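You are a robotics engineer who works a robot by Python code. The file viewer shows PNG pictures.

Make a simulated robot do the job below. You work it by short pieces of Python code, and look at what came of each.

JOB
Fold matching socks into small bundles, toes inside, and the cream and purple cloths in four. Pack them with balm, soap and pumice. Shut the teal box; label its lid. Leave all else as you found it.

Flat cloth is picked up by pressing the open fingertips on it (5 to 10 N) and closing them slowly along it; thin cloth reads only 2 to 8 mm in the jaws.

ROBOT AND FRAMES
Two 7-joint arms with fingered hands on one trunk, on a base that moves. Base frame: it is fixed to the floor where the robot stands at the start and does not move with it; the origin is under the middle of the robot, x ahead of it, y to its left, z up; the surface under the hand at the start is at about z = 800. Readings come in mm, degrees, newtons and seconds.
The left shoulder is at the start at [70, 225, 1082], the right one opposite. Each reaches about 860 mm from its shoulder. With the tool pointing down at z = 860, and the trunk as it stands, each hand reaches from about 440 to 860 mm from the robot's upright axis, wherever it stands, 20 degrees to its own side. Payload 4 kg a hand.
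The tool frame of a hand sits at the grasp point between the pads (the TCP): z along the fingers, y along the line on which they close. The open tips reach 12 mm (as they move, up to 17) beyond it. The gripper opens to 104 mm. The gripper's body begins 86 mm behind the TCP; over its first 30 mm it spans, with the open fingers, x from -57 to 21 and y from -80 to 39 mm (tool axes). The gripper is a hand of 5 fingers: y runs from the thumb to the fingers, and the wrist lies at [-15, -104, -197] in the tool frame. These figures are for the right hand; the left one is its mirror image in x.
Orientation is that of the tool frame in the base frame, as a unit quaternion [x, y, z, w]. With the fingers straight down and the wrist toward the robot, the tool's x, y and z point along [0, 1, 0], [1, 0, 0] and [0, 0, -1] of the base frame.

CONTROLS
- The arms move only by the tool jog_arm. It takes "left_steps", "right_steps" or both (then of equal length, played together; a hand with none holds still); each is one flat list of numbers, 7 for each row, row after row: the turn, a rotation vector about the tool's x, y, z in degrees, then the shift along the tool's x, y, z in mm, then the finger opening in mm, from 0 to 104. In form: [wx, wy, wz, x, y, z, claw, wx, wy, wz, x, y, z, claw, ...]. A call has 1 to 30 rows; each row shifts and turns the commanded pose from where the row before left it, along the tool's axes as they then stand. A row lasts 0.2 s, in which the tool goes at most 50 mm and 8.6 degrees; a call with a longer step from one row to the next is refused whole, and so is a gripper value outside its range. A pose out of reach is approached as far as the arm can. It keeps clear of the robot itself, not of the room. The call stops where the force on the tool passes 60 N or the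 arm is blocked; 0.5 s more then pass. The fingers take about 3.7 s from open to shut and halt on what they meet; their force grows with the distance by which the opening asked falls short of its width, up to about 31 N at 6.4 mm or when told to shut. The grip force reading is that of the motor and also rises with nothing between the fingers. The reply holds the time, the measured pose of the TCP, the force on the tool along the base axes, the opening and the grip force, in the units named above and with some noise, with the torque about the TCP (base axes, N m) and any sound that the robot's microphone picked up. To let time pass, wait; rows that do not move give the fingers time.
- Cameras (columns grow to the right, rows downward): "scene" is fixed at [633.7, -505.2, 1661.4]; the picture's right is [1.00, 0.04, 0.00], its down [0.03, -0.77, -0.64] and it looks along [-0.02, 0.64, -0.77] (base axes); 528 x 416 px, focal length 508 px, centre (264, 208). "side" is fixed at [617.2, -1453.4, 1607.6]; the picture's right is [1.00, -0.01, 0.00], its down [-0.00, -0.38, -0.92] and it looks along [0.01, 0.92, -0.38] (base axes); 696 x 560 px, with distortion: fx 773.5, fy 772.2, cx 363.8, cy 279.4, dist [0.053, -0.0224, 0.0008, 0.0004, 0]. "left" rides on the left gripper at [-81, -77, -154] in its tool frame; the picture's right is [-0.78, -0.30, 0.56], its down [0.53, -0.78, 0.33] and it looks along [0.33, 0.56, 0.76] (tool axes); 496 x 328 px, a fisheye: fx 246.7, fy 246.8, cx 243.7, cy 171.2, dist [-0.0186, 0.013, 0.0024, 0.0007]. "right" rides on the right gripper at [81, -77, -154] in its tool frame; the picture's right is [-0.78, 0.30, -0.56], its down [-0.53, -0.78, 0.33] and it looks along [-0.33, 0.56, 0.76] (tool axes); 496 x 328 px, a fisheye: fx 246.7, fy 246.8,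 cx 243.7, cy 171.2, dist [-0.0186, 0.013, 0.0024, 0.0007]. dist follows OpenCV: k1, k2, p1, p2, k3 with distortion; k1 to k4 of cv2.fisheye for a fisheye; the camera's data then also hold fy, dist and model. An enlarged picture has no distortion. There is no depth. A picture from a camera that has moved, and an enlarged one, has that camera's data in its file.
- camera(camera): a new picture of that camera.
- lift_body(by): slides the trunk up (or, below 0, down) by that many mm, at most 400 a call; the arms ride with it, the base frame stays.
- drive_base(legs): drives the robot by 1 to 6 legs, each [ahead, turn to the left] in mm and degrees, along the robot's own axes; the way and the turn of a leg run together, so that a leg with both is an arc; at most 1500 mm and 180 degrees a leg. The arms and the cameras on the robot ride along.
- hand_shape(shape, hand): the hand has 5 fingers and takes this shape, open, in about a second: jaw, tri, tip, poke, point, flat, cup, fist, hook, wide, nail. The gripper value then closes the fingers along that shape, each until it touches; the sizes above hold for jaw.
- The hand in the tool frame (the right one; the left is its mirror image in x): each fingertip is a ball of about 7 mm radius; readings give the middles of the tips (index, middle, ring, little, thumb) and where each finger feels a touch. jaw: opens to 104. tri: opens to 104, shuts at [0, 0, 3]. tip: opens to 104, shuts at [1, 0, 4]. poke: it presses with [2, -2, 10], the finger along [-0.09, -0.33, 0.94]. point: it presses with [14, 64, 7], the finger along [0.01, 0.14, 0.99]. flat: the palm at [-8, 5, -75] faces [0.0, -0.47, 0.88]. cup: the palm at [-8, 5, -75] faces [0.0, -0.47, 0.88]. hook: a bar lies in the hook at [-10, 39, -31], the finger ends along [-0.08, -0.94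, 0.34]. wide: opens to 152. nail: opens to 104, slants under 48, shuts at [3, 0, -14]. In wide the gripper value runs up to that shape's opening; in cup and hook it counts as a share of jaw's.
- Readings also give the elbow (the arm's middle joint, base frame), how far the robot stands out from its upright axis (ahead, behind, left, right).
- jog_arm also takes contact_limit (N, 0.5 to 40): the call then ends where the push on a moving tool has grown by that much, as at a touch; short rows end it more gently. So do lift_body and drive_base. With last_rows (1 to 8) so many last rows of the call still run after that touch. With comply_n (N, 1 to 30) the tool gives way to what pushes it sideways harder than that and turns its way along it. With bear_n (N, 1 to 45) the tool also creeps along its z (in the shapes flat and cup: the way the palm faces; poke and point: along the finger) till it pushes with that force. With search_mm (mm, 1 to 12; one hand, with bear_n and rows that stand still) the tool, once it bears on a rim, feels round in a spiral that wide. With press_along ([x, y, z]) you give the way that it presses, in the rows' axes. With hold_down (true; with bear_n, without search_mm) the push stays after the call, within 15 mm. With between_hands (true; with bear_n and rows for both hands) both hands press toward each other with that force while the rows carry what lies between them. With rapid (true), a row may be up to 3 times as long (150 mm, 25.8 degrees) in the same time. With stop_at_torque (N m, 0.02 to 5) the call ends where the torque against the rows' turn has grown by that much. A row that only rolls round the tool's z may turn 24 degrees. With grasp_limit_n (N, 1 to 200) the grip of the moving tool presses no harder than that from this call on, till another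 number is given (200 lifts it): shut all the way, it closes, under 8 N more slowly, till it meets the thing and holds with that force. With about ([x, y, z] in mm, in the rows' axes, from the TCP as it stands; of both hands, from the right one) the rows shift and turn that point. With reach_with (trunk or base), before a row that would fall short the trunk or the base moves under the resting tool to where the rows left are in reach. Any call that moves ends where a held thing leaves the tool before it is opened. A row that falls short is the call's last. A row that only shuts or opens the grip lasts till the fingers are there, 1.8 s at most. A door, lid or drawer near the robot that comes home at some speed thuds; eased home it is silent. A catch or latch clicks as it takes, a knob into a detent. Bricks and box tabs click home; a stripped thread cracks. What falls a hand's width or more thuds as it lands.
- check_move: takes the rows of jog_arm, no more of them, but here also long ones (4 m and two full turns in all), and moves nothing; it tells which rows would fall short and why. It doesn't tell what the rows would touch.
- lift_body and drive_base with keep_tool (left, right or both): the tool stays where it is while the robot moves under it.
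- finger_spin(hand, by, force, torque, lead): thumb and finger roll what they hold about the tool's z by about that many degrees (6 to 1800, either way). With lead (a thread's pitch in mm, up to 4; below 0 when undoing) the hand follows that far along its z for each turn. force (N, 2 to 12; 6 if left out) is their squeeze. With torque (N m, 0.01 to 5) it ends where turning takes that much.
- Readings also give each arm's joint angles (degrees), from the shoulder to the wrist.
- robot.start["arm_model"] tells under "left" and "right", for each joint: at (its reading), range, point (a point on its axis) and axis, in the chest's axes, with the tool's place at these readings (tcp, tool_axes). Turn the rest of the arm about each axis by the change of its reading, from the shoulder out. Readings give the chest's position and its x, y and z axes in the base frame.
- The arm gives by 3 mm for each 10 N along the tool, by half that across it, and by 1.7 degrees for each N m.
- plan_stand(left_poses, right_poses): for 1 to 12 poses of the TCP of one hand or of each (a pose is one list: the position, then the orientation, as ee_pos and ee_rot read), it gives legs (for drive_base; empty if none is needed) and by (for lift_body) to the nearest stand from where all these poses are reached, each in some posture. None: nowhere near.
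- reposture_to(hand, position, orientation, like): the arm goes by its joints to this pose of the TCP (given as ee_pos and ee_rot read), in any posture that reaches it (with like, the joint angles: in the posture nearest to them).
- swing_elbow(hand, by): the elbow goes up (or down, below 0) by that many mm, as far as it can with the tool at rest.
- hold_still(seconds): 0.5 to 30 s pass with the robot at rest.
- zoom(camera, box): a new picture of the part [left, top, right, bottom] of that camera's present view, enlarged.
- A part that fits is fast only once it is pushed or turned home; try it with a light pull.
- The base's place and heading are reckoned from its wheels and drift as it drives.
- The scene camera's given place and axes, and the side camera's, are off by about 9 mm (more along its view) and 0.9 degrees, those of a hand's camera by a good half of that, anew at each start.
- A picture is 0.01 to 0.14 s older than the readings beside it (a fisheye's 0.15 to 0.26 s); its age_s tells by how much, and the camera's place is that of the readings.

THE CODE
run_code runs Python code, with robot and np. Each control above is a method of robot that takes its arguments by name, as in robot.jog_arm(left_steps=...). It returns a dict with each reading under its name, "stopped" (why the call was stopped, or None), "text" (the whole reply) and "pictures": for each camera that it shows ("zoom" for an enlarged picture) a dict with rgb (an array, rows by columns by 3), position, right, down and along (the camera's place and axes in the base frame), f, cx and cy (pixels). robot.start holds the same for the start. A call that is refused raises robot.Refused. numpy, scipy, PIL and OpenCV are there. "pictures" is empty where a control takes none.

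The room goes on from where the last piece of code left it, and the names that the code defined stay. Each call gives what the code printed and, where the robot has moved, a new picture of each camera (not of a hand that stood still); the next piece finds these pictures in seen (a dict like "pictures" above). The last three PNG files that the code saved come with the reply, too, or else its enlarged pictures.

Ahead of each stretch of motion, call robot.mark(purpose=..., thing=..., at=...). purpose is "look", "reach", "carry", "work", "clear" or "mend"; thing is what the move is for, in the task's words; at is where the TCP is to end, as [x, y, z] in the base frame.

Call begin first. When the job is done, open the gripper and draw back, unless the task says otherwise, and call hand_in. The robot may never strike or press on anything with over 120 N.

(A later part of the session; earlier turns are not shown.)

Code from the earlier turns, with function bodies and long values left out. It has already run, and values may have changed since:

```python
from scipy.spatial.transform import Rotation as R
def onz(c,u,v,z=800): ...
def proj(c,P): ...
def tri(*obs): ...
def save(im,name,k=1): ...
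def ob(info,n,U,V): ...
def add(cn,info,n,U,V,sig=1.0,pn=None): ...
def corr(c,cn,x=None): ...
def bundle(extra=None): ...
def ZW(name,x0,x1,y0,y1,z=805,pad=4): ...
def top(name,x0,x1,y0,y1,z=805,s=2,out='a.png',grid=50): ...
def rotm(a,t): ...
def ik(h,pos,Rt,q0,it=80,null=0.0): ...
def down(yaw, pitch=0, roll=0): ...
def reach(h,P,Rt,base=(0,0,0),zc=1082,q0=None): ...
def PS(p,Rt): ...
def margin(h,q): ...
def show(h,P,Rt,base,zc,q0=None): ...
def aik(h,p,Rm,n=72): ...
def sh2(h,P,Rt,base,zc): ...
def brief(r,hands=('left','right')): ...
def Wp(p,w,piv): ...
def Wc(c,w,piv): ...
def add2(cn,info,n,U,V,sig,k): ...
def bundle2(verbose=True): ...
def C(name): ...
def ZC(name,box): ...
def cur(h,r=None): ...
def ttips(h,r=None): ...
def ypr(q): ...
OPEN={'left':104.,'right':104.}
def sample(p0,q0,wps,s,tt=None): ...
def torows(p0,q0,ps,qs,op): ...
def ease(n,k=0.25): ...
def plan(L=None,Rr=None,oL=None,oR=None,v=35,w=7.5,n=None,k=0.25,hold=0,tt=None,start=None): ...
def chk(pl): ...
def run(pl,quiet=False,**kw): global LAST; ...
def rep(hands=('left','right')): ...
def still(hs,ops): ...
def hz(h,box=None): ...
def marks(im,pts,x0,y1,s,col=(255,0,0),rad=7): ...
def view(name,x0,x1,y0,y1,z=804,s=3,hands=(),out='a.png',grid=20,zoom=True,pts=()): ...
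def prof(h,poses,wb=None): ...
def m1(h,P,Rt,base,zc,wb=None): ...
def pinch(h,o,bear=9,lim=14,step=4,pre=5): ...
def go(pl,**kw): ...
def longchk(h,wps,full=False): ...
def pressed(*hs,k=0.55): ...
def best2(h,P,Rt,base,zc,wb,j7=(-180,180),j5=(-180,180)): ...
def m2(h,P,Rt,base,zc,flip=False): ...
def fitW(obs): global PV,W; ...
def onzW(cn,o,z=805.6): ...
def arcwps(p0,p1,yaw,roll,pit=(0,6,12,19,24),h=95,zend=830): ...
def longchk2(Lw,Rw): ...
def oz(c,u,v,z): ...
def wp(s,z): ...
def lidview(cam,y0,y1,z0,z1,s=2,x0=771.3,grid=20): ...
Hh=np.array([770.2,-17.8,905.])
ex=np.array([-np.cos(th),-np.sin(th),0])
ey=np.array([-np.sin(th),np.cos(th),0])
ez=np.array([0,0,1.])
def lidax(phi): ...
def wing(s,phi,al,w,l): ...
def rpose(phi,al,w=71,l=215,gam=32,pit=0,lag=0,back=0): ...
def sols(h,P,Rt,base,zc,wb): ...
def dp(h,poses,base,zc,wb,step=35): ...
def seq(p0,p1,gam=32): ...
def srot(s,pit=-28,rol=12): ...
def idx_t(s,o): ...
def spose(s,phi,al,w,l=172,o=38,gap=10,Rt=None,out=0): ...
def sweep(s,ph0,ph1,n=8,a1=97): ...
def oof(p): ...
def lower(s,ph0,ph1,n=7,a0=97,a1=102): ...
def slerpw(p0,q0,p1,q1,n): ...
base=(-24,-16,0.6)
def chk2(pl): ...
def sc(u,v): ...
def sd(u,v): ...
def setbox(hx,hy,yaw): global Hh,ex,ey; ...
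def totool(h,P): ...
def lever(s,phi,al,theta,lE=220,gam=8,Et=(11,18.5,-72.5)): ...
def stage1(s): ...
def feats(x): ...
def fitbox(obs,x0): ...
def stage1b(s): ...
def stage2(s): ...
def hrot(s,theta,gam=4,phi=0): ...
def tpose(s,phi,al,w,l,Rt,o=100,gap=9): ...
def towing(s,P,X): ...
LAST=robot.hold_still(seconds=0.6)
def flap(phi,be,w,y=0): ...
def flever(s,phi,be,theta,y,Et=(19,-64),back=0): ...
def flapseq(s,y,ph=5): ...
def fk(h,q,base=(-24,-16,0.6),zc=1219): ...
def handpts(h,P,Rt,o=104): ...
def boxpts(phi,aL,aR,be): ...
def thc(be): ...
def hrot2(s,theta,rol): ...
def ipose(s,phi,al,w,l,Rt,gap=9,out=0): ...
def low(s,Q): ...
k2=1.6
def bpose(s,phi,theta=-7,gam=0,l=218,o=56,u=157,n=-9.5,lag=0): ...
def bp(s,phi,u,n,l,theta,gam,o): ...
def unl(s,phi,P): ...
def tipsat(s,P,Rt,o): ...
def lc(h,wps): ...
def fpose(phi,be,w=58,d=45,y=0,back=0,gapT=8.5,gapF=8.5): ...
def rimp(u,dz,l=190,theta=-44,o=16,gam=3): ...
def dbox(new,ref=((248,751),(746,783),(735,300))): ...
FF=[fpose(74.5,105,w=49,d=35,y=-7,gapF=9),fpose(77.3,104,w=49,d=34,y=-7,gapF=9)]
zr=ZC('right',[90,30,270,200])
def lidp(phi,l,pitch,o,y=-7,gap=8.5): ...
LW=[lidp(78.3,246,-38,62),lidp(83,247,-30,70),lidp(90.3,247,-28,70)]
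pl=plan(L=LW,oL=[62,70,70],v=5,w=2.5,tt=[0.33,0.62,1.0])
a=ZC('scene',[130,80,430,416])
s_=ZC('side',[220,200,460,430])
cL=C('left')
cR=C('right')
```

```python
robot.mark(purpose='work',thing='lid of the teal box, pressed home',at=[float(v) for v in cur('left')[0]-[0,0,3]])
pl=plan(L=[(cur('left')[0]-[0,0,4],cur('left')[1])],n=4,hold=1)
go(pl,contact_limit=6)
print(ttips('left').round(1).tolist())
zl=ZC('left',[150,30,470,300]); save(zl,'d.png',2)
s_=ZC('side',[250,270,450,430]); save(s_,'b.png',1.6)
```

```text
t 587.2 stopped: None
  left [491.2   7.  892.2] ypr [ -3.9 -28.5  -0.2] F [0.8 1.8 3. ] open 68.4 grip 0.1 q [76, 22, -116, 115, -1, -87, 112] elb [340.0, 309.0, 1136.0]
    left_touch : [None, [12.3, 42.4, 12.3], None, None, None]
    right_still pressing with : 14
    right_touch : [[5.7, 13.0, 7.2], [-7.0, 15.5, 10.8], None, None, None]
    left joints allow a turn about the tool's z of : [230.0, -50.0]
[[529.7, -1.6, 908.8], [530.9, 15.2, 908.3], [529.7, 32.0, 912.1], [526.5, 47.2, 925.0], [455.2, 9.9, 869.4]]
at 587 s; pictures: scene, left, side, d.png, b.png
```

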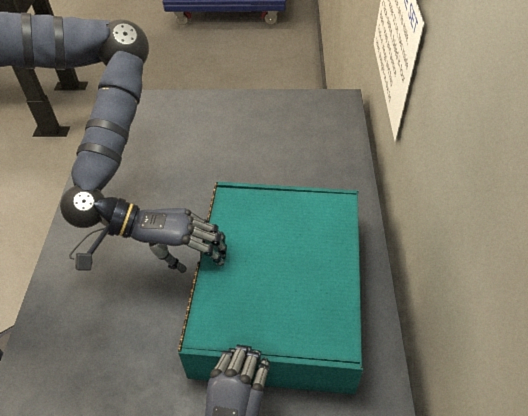

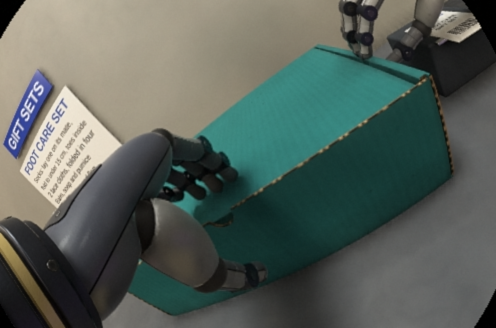

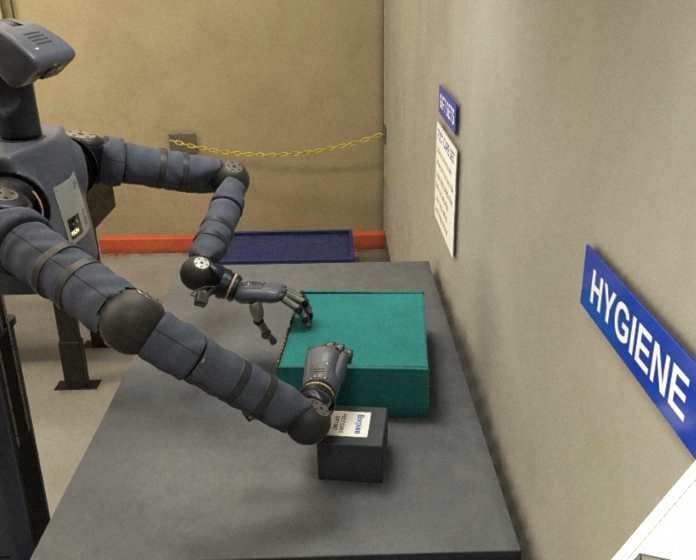

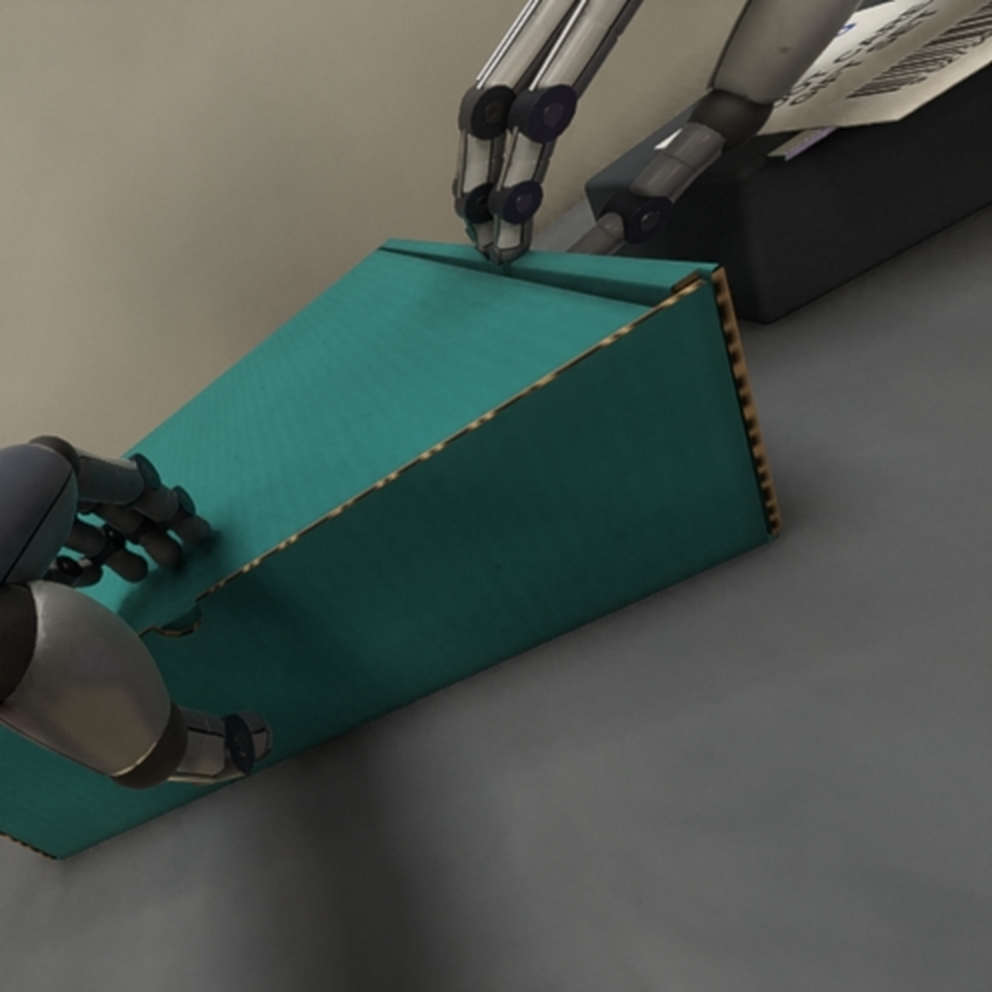

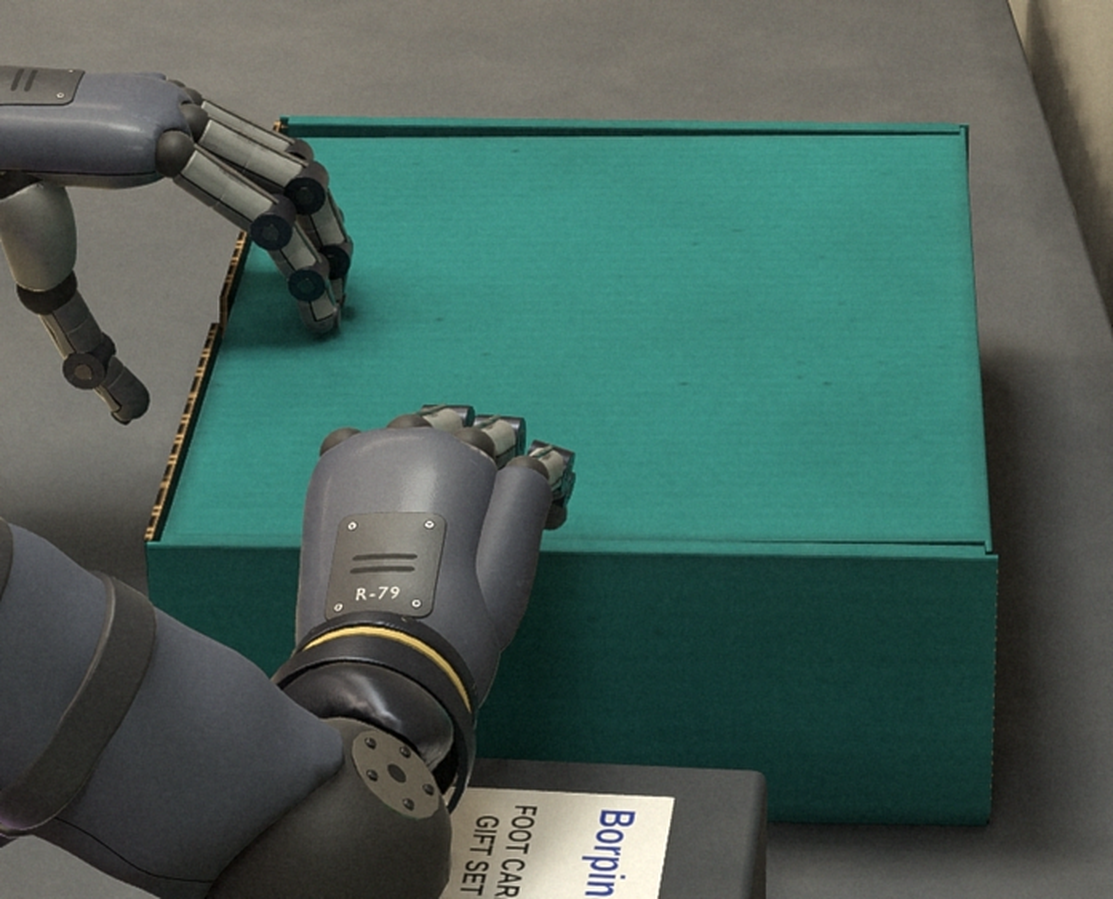

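```python
def upq(yaw,tau=0,roll=0):
    y_=np.radians(yaw); t=np.radians(tau); f=np.array([np.cos(y_),np.sin(y_),0])
    z=f*np.cos(t)-ez*np.sin(t); y=-f*np.sin(t)-ez*np.cos(t); return R.from_matrix(np.c_[np.cross(y,z),y,z])*R.from_euler('z',roll,degrees=True)
def dq(yaw,pitch): return R.from_euler('z',yaw,degrees=True)*R.from_rotvec([0,np.radians(pitch),0])*down(0)
def sph(h,P,Rt,o):
    S=[]
    for x,dz in ((6,0),(-11,0),(-28,-4),(-43,-17)): S+=[(x,o/2+7,3.5+dz,8),(x,o/2+19,-8+dz,9),(x,o/4+38,-35+dz/2,10)]
    S+=[(x,22,-80,12) for x in (12,-8,-28,-48)]+[(-15,-5,-95,30),(-15,-35,-115,33),(-42,-15,-105,20),(8,-15,-105,18),(-15,-70,-150,38),(-15,-104,-197,48),(0,-o/2-8,2,8),(0,-o/2-18,-20,9),(0,-o/4-36,-52,12),(0,-45,-90,17),(81,-77,-154,24),(45,-75,-152,10),(60,-95,-185,12)]
    S=np.array(S,float); return P+Rt.apply(S[:,:3]*[-1 if h=='left' else 1,1,1]),S[:,3]
def hh(A,B): return (np.linalg.norm(A[0][:,None]-B[0][None],axis=2)-A[1][:,None]-B[1][None]).min()
bx=dbox(((304,745),(806,786),(792,302))); print(np.round(bx,1)); setbox(*bx)
LC=Hh+141*ex; print('lid centre',LC.round(1))
for tau in (22,30):
    QRl=upq(bx[2],tau); PRl=LC+50*ex+[0,0,30]
    A=sph('right',PRl,QRl,1); print('tau',tau,'low',(A[0][:,2]-A[1]).min().round(0),[ (wb,len(sols('right',PRl,QRl,base,1219,wb))) for wb in (0,1)])
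    for yaw,pit in ((-50,5),(-65,5),(-75,0),(-65,-20),(-75,-35),(-90,-35)):
        Q_=dq(yaw,pit); P_=LC-40*ex+[0,0,10]; B=sph('left',P_,Q_,6); s0=sols('left',P_,Q_,base,1219,0); s1=sols('left',P_,Q_,base,1219,1)
        print('  ',yaw,pit,round(hh(A,B)),len(s0),len(s1),s0[s0[:,10].argmax(),:7].round().tolist() if len(s0) else '')
```

```text
[776.5  -7.3  -4.4]
lid centre [635.9   3.4 905. ]
tau 22 low 903.0 [(0, 32), (1, 24)]
   -50 5 44 36 30 [81.0, 7.0, -92.0, 43.0, 97.0, -51.0, -19.0]
   -65 5 41 42 37 [81.0, 2.0, -92.0, 29.0, 111.0, -57.0, -47.0]
   -75 0 44 55 53 [72.0, -6.0, -29.0, 19.0, 59.0, -73.0, -66.0]
   -65 -20 21 37 39 [70.0, 18.0, -77.0, 49.0, 118.0, -41.0, -60.0]
   -75 -35 49 53 51 [59.0, 5.0, -29.0, 30.0, 99.0, -66.0, -88.0]
   -90 -35 65 0 0 
tau 30 low 909.0 [(0, 32), (1, 25)]
   -50 5 25 36 30 [81.0, 7.0, -92.0, 43.0, 97.0, -51.0, -19.0]
   -65 5 21 42 37 [81.0, 2.0, -92.0, 29.0, 111.0, -57.0, -47.0]
   -75 0 26 55 53 [72.0, -6.0, -29.0, 19.0, 59.0, -73.0, -66.0]
   -65 -20 11 37 39 [70.0, 18.0, -77.0, 49.0, 118.0, -41.0, -60.0]
   -75 -35 44 53 51 [59.0, 5.0, -29.0, 30.0, 99.0, -66.0, -88.0]
   -90 -35 64 0 0
at 587 s; pictures: none, as the robot has not moved
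```

```python
LF=np.array([536.65,-310.15,876.]); LY=-7.3; fl=np.array([np.cos(np.radians(LY)),np.sin(np.radians(LY)),0])
QG=upq(LY,0); p0,q0=cur('right'); pl0,ql0=cur('left')
Qmid=R.from_euler('z',30,degrees=True)*upq(0,0,0)*R.from_euler('z',0,degrees=True)
# handshake-like middle pose: hand axis toward +x+y, a little down, palm to the left
def axq(az,el,spin):
    # hand long axis azimuth/elevation, spin 0 = palm up, +90 = palm left (right hand), 180 = palm down
    Q=upq(0,0); ax=Q.apply([15,104,197.]); ax/=np.linalg.norm(ax)
    t=np.array([np.cos(np.radians(el))*np.cos(np.radians(az)),np.cos(np.radians(el))*np.sin(np.radians(az)),np.sin(np.radians(el))])
    a0=np.degrees(np.arctan2(ax[1],ax[0])); e0=np.degrees(np.arcsin(ax[2]))
    Q1=R.from_euler('z',az,degrees=True)*R.from_rotvec([0,-np.radians(el-e0),0])*R.from_euler('z',-a0,degrees=True)*Q
    return R.from_rotvec(-t*np.radians(spin))*Q1
def toax(Q):
    t=Q.apply([15,104,197.]); t/=np.linalg.norm(t); az=np.degrees(np.arctan2(t[1],t[0])); el=np.degrees(np.arcsin(t[2]))
    rv=(Q*axq(az,el,0).inv()).as_rotvec(); return az,el,(-np.degrees(rv@t)+90)%360-90
print(np.round(toax(q0)),np.round(toax(QG)))
A0=np.array(toax(q0)); A1=np.array(toax(QG))
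RW=[(p0+[-3,-8,35],q0),(np.array([548,-225,985.]),axq(*(A0+(A1-A0)*[0.3,0.2,0.25]))),(np.array([512,-270,985.]),axq(*(A0+(A1-A0)*[0.62,0.5,0.55]))),(np.array([490,-298,935.]),axq(*(A0+(A1-A0)*[0.9,0.85,0.85]))),(LF-38*fl,QG)]
LW=[(pl0+[-2,0,28],dq(-4,-24)),(np.array([520,18,965.]),dq(-14,-12)),(np.array([585,45,985.]),dq(-30,-3)),(np.array([640,68,985.]),dq(-45,3)),(np.array([662,75,980.]),dq(-50,5))]
tt=[0.1,0.33,0.58,0.82,1.0]; oR=[20,24,28,30,30]; oL=[68,55,30,10,6]
pl=plan(L=LW,Rr=RW,oL=oL,oR=oR,v=30,w=8.4,tt=tt,k=0.15); n=len(pl['left'])//7; print(n); longchk2(LW,RW)
def bclear(S):
    Pp,r=S; d=Pp-Hh; B=np.c_[d@ex-142,d@ey,d@ez+52]; c1=(np.linalg.norm(np.maximum(np.abs(B)-[142,184.3,52],0),axis=1)-r).min()
    d=Pp-LF; B=np.c_[d@fl-72,d@np.cross(ez,fl),d[:,2]+37.5]; c2=(np.linalg.norm(np.maximum(np.abs(B)-[72,58,37.5],0),axis=1)-r).min()
    return round(c1),round(c2),round((Pp[:,2]-r).min()-801)
ss=np.linspace(0,1,21); pr,qr,t=sample(p0,q0,RW,ss,tt); pL_,qL_,t=sample(pl0,ql0,LW,ss,tt)
for i,u_ in enumerate(ss):
    A=sph('right',pr[i],qr[i],np.interp(u_,[0]+tt,[20]+oR)); B=sph('left',pL_[i],qL_[i],np.interp(u_,[0]+tt,[68]+oL)); print(i,bclear(A),bclear(B)[0],round(hh(A,B)))
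```

```text
[ 83.  -9. 183.] [-12. -28.   0.]
38
every row is in reach

0 (-2, 11, 76) -4 158
1 (15, 30, 95) 9 161
2 (23, 46, 111) 21 164
3 (35, 58, 125) 30 169
4 (50, 71, 139) 32 175
5 (63, 84, 152) 34 183
6 (74, 91, 162) 40 193
7 (80, 89, 164) 46 205
8 (85, 80, 155) 53 222
9 (92, 73, 148) 59 241
10 (100, 67, 141) 64 258
11 (107, 65, 137) 68 270
12 (114, 65, 130) 69 282
13 (114, 65, 115) 69 297
14 (112, 60, 99) 68 316
15 (105, 56, 83) 68 336
16 (99, 51, 70) 68 349
17 (93, 44, 59) 68 361
18 (90, 35, 46) 66 368
19 (86, 30, 33) 65 370
20 (80, 26, 20) 63 369
at 587 s; pictures: scene, side
```

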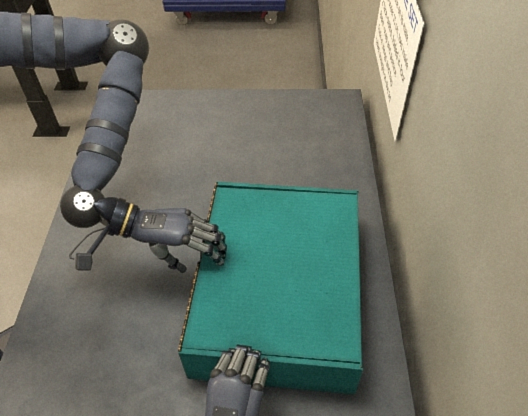

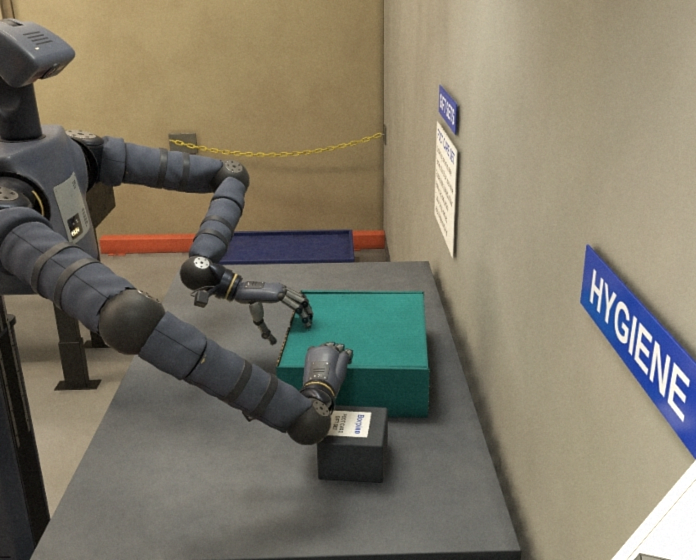

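```python
robot.mark(purpose='clear',thing='teal box',at=[float(v) for v in RW[0][0]])
go(plan(L=LW[:1],Rr=RW[:1],oL=68,oR=20,n=3,k=0))
robot.mark(purpose='reach',thing='label',at=[float(v) for v in RW[-1][0]])
Qs=[cur('right')[1]]+[w[1] for w in RW[1:]]; an=np.cumsum([np.degrees((x.inv()*y).magnitude()) for x,y in zip(Qs,Qs[1:])]); tt2=list(an/an[-1]); print(an)
pl=plan(L=LW[1:],Rr=RW[1:],oL=oL[1:],oR=oR[1:],v=30,w=8.5,tt=tt2,k=0.12); print(len(pl['left'])//7)
go(pl)
a=ZC('scene',[130,130,430,416]); save(a,'a.png',2.2)
s_=ZC('side',[220,330,420,490]); save(s_,'b.png',1.6)
cL=C('left'); cR=C('right'); save(np.hstack([cL['rgb'],cR['rgb']]),'c.png',1.6)
```

```text
t 588.3 stopped: None
  left [490.9   6.4 918.5] ypr [ -4.2 -23.8   0.4] F [ 0.2  0.7 -0.9] open 67.0 grip 0.1 q [80, 23, -112, 118, 9, -86, 108] elb [344.0, 315.0, 1160.0]
  right [ 571.3 -193.9  925.4] ypr [ 86.2 -51.7  -7.7] F [-3.3 -2.1 -4.3] open 18.0 grip 0.1 q [76, 42, -118, 55, -154, -72, -133] elb [290.0, -455.0, 1147.0]
    left joints allow a turn about the tool's z of : [230.0, -80.0]
    right joints allow a turn about the tool's z of : [70.0, -50.0]
[ 57.7 126.9 196.  228.8]
29
t 594.5 stopped: None
  left [662.   75.6 978.7] ypr [-50.2   5.1  -0.3] F [-0.4  0.7  0.7] open 5.8 grip 0.1 q [91, 21, -100, 58, 106, -52, -19] elb [353.0, 305.0, 1222.0]
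  right [ 498.4 -305.5  875.3] ypr [  67.9   89.8 -104.7] F [-0.6  0.  -3.7] open 28.1 grip 0.1 q [54, 62, -99, 120, -6, -65, -78] elb [184.0, -529.0, 1115.0]
    left joints allow a turn about the tool's z of : [30.0, -120.0]
    right joints allow a turn about the tool's z of : [50.0, -110.0]
at 594 s; pictures: scene, right, left, side, a.png, b.png, c.png
```

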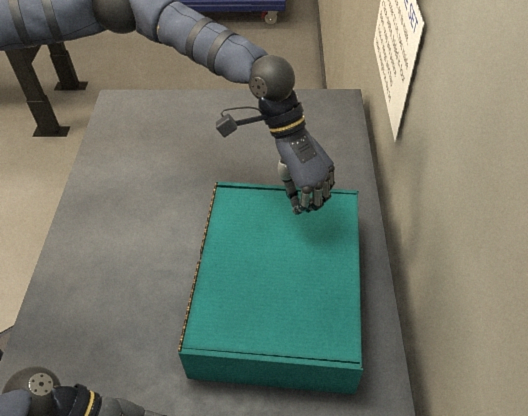

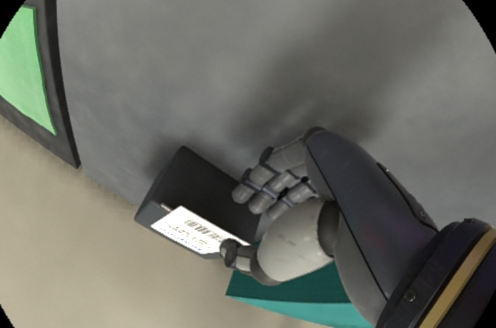

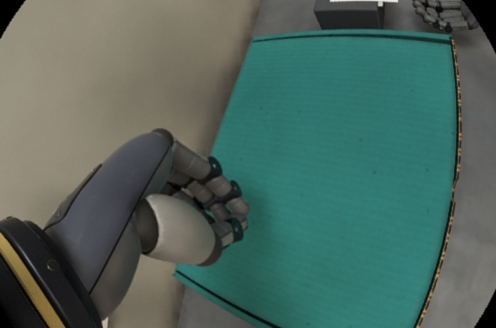

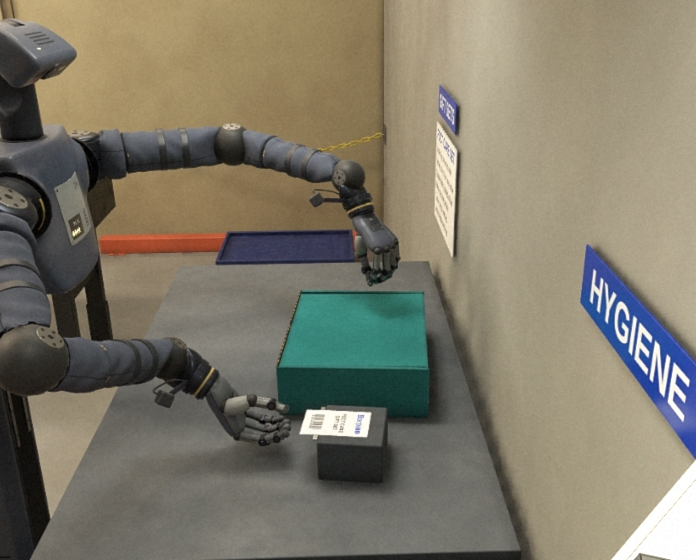

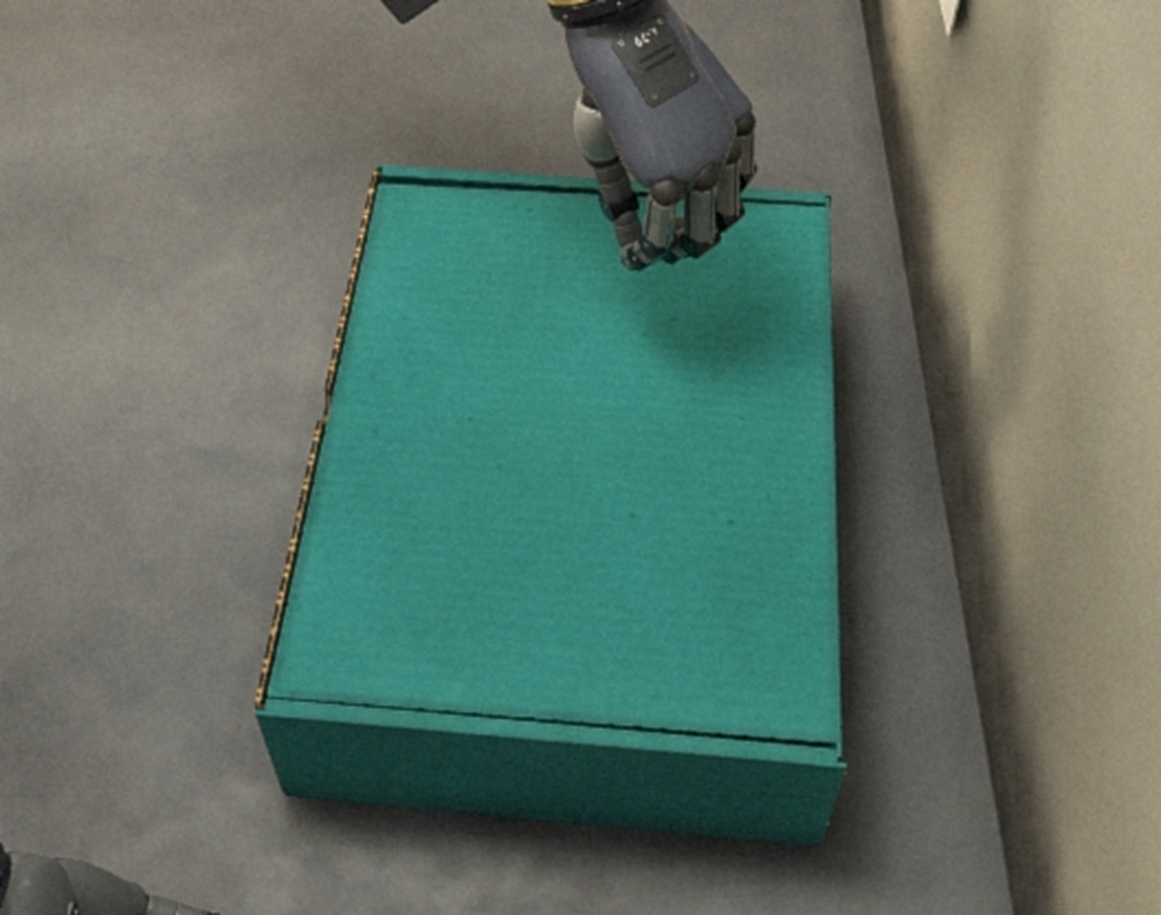

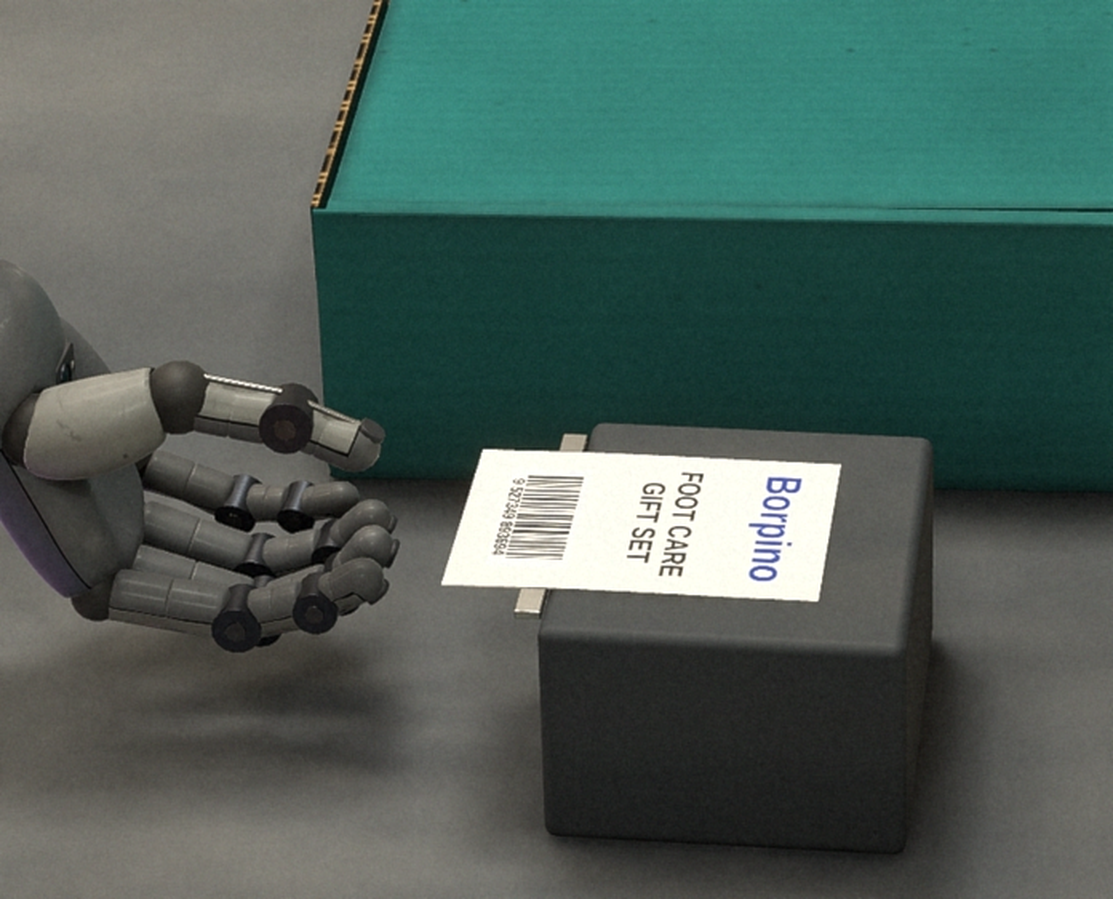

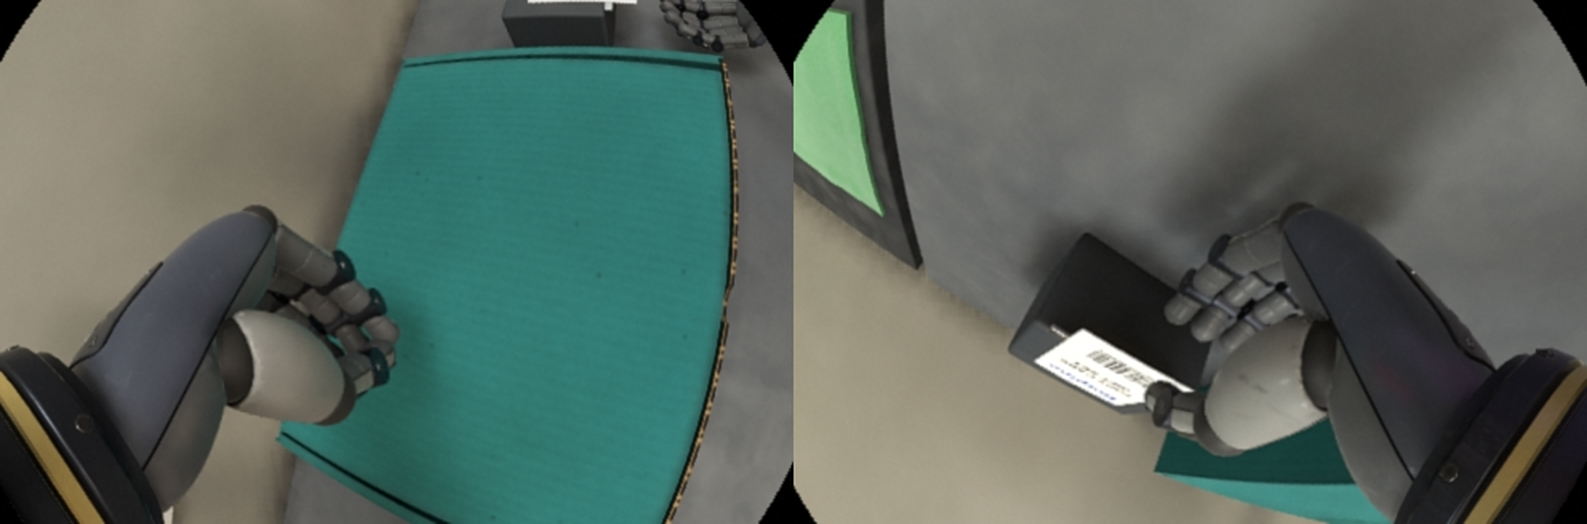

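```python
zr=ZC('right',[130,165,290,275]); save(zr,'d.png',2)
T_=ttips('right'); print(T_.round(1)); print((proj(s_,T_)*k2).round(0))
cor=np.array([[541.3,-272.8,876],[532,-347.5,876],[654,-287.3,876],[644.7,-362.7,876]])
print((proj(s_,cor)*k2).round(0)); print((proj(zr,cor)*2).round(0)); print((proj(zr,T_)*2).round(0))
```

```text
[[ 502.1 -312.3  853.1]
 [ 503.5 -295.1  854.8]
 [ 502.6 -278.4  853. ]
 [ 491.6 -262.   851.4]
 [ 502.1 -305.9  898.6]]
[[358. 585.]
 [366. 549.]
 [367. 524.]
 [337. 501.]
 [353. 447.]]
[[488. 450.]
 [446. 584.]
 [846. 469.]
 [823. 606.]]
[[768. 617.]
 [379. 403.]
 [483. 660.]
 [183. 514.]]
[[ 714.  319.]
 [ 804.  385.]
 [ 900.  422.]
 [1033.  442.]
 [ 652.  637.]]
at 594 s; pictures: d.png
```

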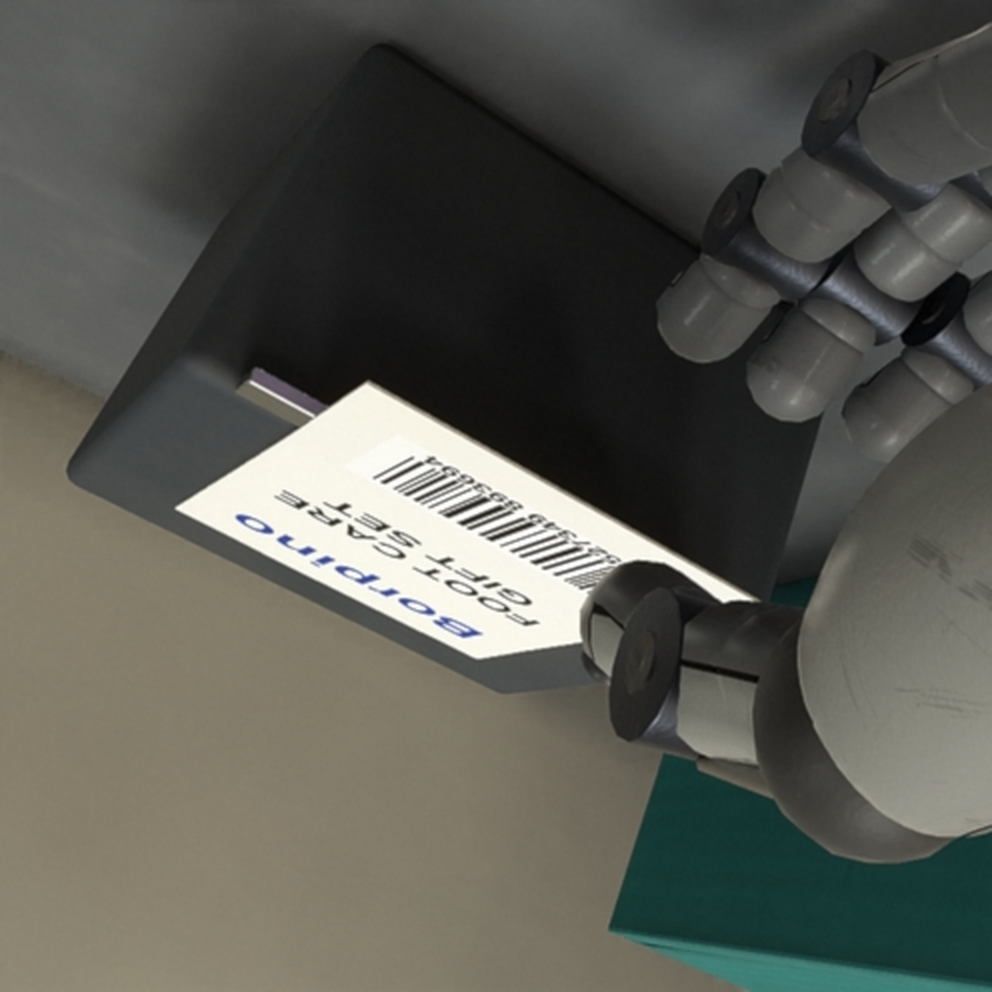

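```python
for nm,(u1,v1),(u2,v2) in (('freeR',(442,584),(367,381)),('farL',(841,464),(479,659)),('farR',(819,601),(175,508)),('barR',(514,612),(253,371))):
    print(nm,*[np.round(x,1) for x in tri((s_,u1/k2,v1/k2),(zr,u2/2,v2/2))])
print(onz(s_,482/k2,449/k2,874).round(1))
print(LAST['right_fingertips'])
```

```text
freeR [ 530.7 -349.9  875.7] [1.6 1.6]
farL [ 652.5 -288.2  877.2] [0.9 0.9]
farR [ 643.5 -364.   877.1] [1.3 1.3]
barR [ 552.7 -364.4  874.7] [2. 2.]
[ 539.2 -269.   874. ]
[[6.4, 22.2, 4.5], [-10.9, 20.5, 3.7], [-27.3, 22.4, 0.7], [-42.2, 24.0, -12.4], [-0.1, -23.3, 3.7]]
at 594 s; pictures: none, as the robot has not moved
```

```python
LF=np.array([535.7,-311.3,875.8]); PG=LF+7*fl
robot.mark(purpose='reach',thing='label',at=[float(v) for v in PG])
go(plan(Rr=[(PG,QG)],oR=[18],v=10,w=3))
run(still(['right'],[0,0,0]),grasp_limit_n=14)
print(LAST['right_fingertips'])
zr=ZC('right',[130,150,300,275]); save(zr,'d.png',2)
s_=ZC('side',[260,380,400,480]); save(s_,'b.png',1.6)
```

```text
t 596.2 stopped: None
  right [ 543.1 -312.6  876. ] ypr [  41.4   89.9 -131.2] F [-3.1 -1.4 -5. ] open 18.4 grip 0.0 q [57, 59, -97, 113, -1, -60, -81] elb [200.0, -521.0, 1116.0]
    right joints allow a turn about the tool's z of : [50.0, -120.0]
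t 597.9 stopped: None
  right [ 543.7 -312.7  876.7] ypr [  -3.6   89.8 -176.3] F [-2.  -1.5 -2.9] open 0.0 grip 14.4 q [57, 59, -97, 113, -1, -60, -81] elb [200.0, -521.0, 1116.0]
    left_mean force : [-0.25, 0.68, 0.5]
    right_mean force : [-3.0, -1.35, -4.47]
    right_touch : [[5.7, 1.1, 3.2], [-10.9, 0.5, 3.4], None, None, [0.1, 1.3, 3.6]]
    right joints allow a turn about the tool's z of : [50.0, -120.0]
[[5.9, 6.0, 4.6], [-11.0, 6.1, 4.5], [-26.3, 0.8, 0.1], [-43.2, 2.8, -11.7], [0.3, -3.9, 2.7]]
at 598 s; pictures: scene, right, side, d.png, b.png
```

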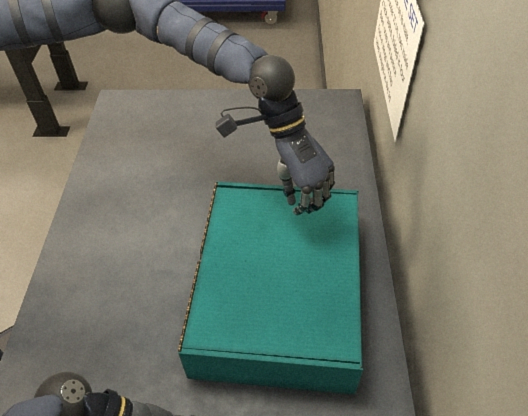

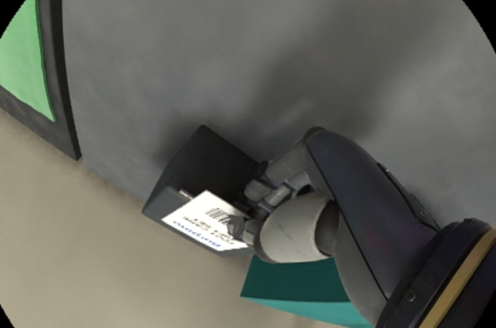

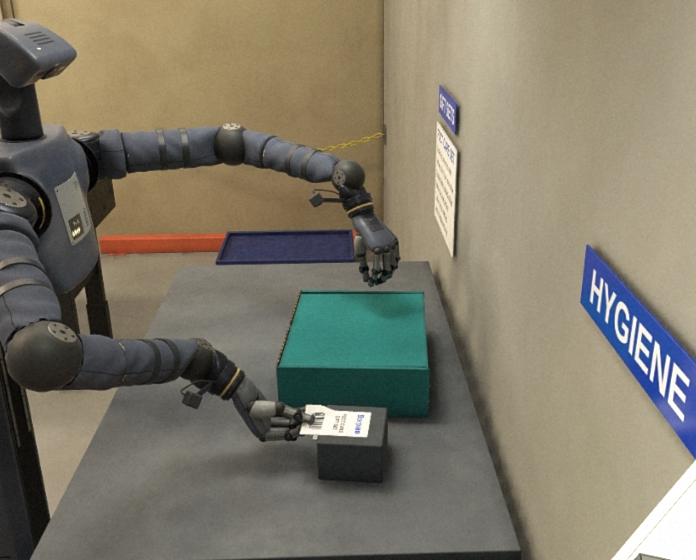

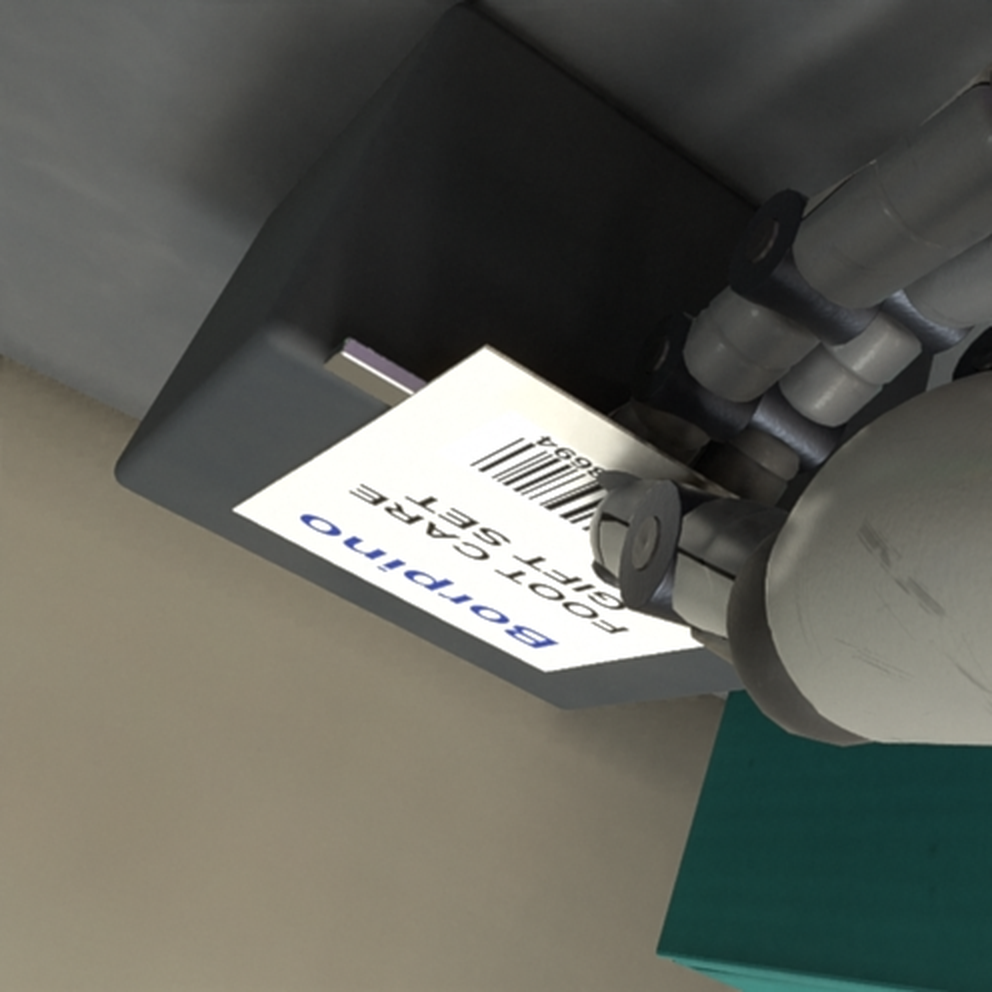

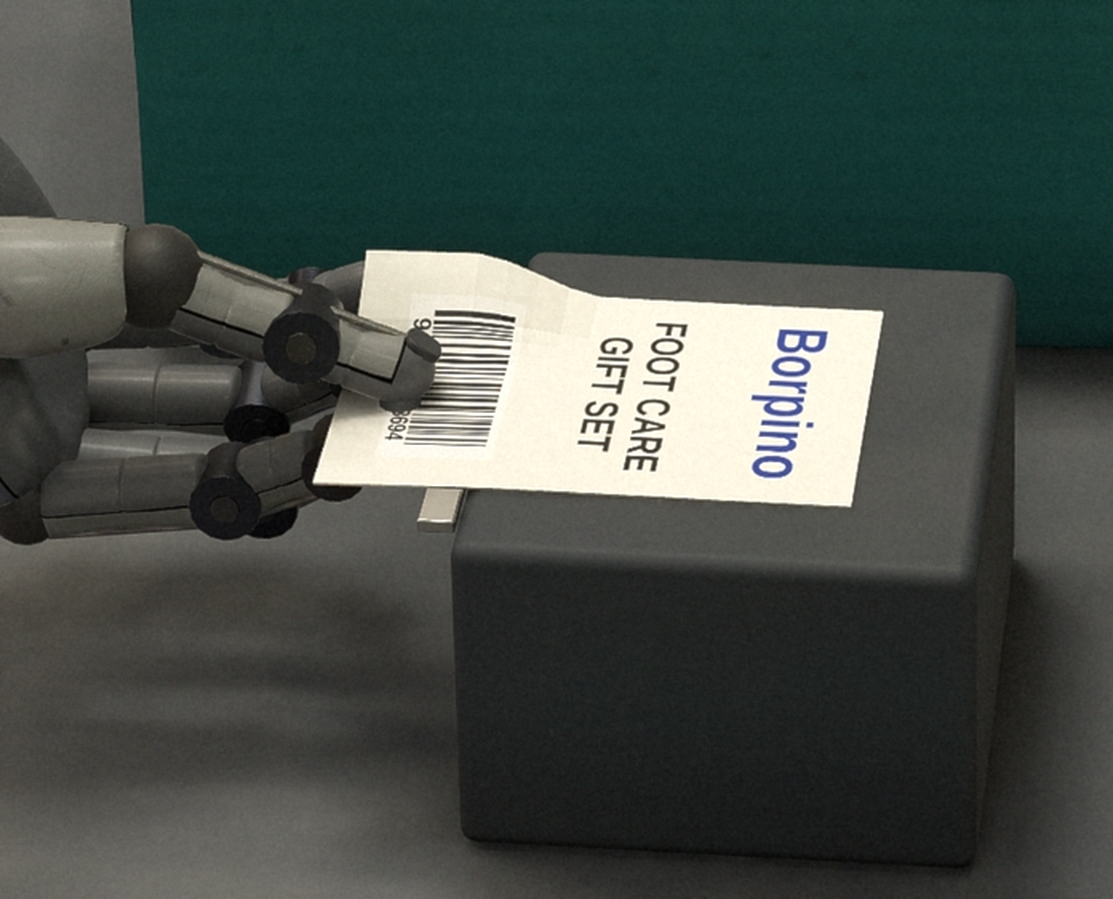

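```python
p0,q0=cur('right')
RW=[(p0+[0,0,12]-0.5*fl,upq(LY,8)),(p0+[0,0,32]+2*fl,upq(LY,17)),(p0+[0,0,55]+3*fl,upq(LY,22)),(p0+[0,0,78]-4*fl,upq(LY,20))]
robot.mark(purpose='work',thing='label, peeled from the dispenser',at=[float(v) for v in RW[-1][0]])
pl=plan(Rr=RW,oR=0,v=5,w=3); print(len(pl['right'])//7)
go(pl,contact_limit=10)
print(LAST['right_fingertips'])
zr=ZC('right',[110,100,330,300]); save(zr,'d.png',2)
s_=ZC('side',[250,340,410,490]); save(s_,'b.png',1.6)
```

```text
31
t 604.9 stopped: None
  right [ 539.3 -312.2  954.2] ypr [172.7  69.5  -0. ] F [ 0.  -0.9 -4.3] open 0.0 grip 13.9 q [77, 63, -94, 118, 46, -68, -106] elb [207.0, -533.0, 1181.0]
    right_touch : [[5.8, 2.0, 3.4], [-10.6, 1.0, 2.8], None, None, [0.0, 0.6, 3.1]]
    right joints allow a turn about the tool's z of : [190.0, -120.0]
[[5.7, 6.7, 4.1], [-12.1, 5.5, 3.0], [-26.3, 0.8, 0.1], [-43.2, 2.8, -11.7], [1.1, -3.5, 3.4]]
at 605 s; pictures: scene, right, side, d.png, b.png
```

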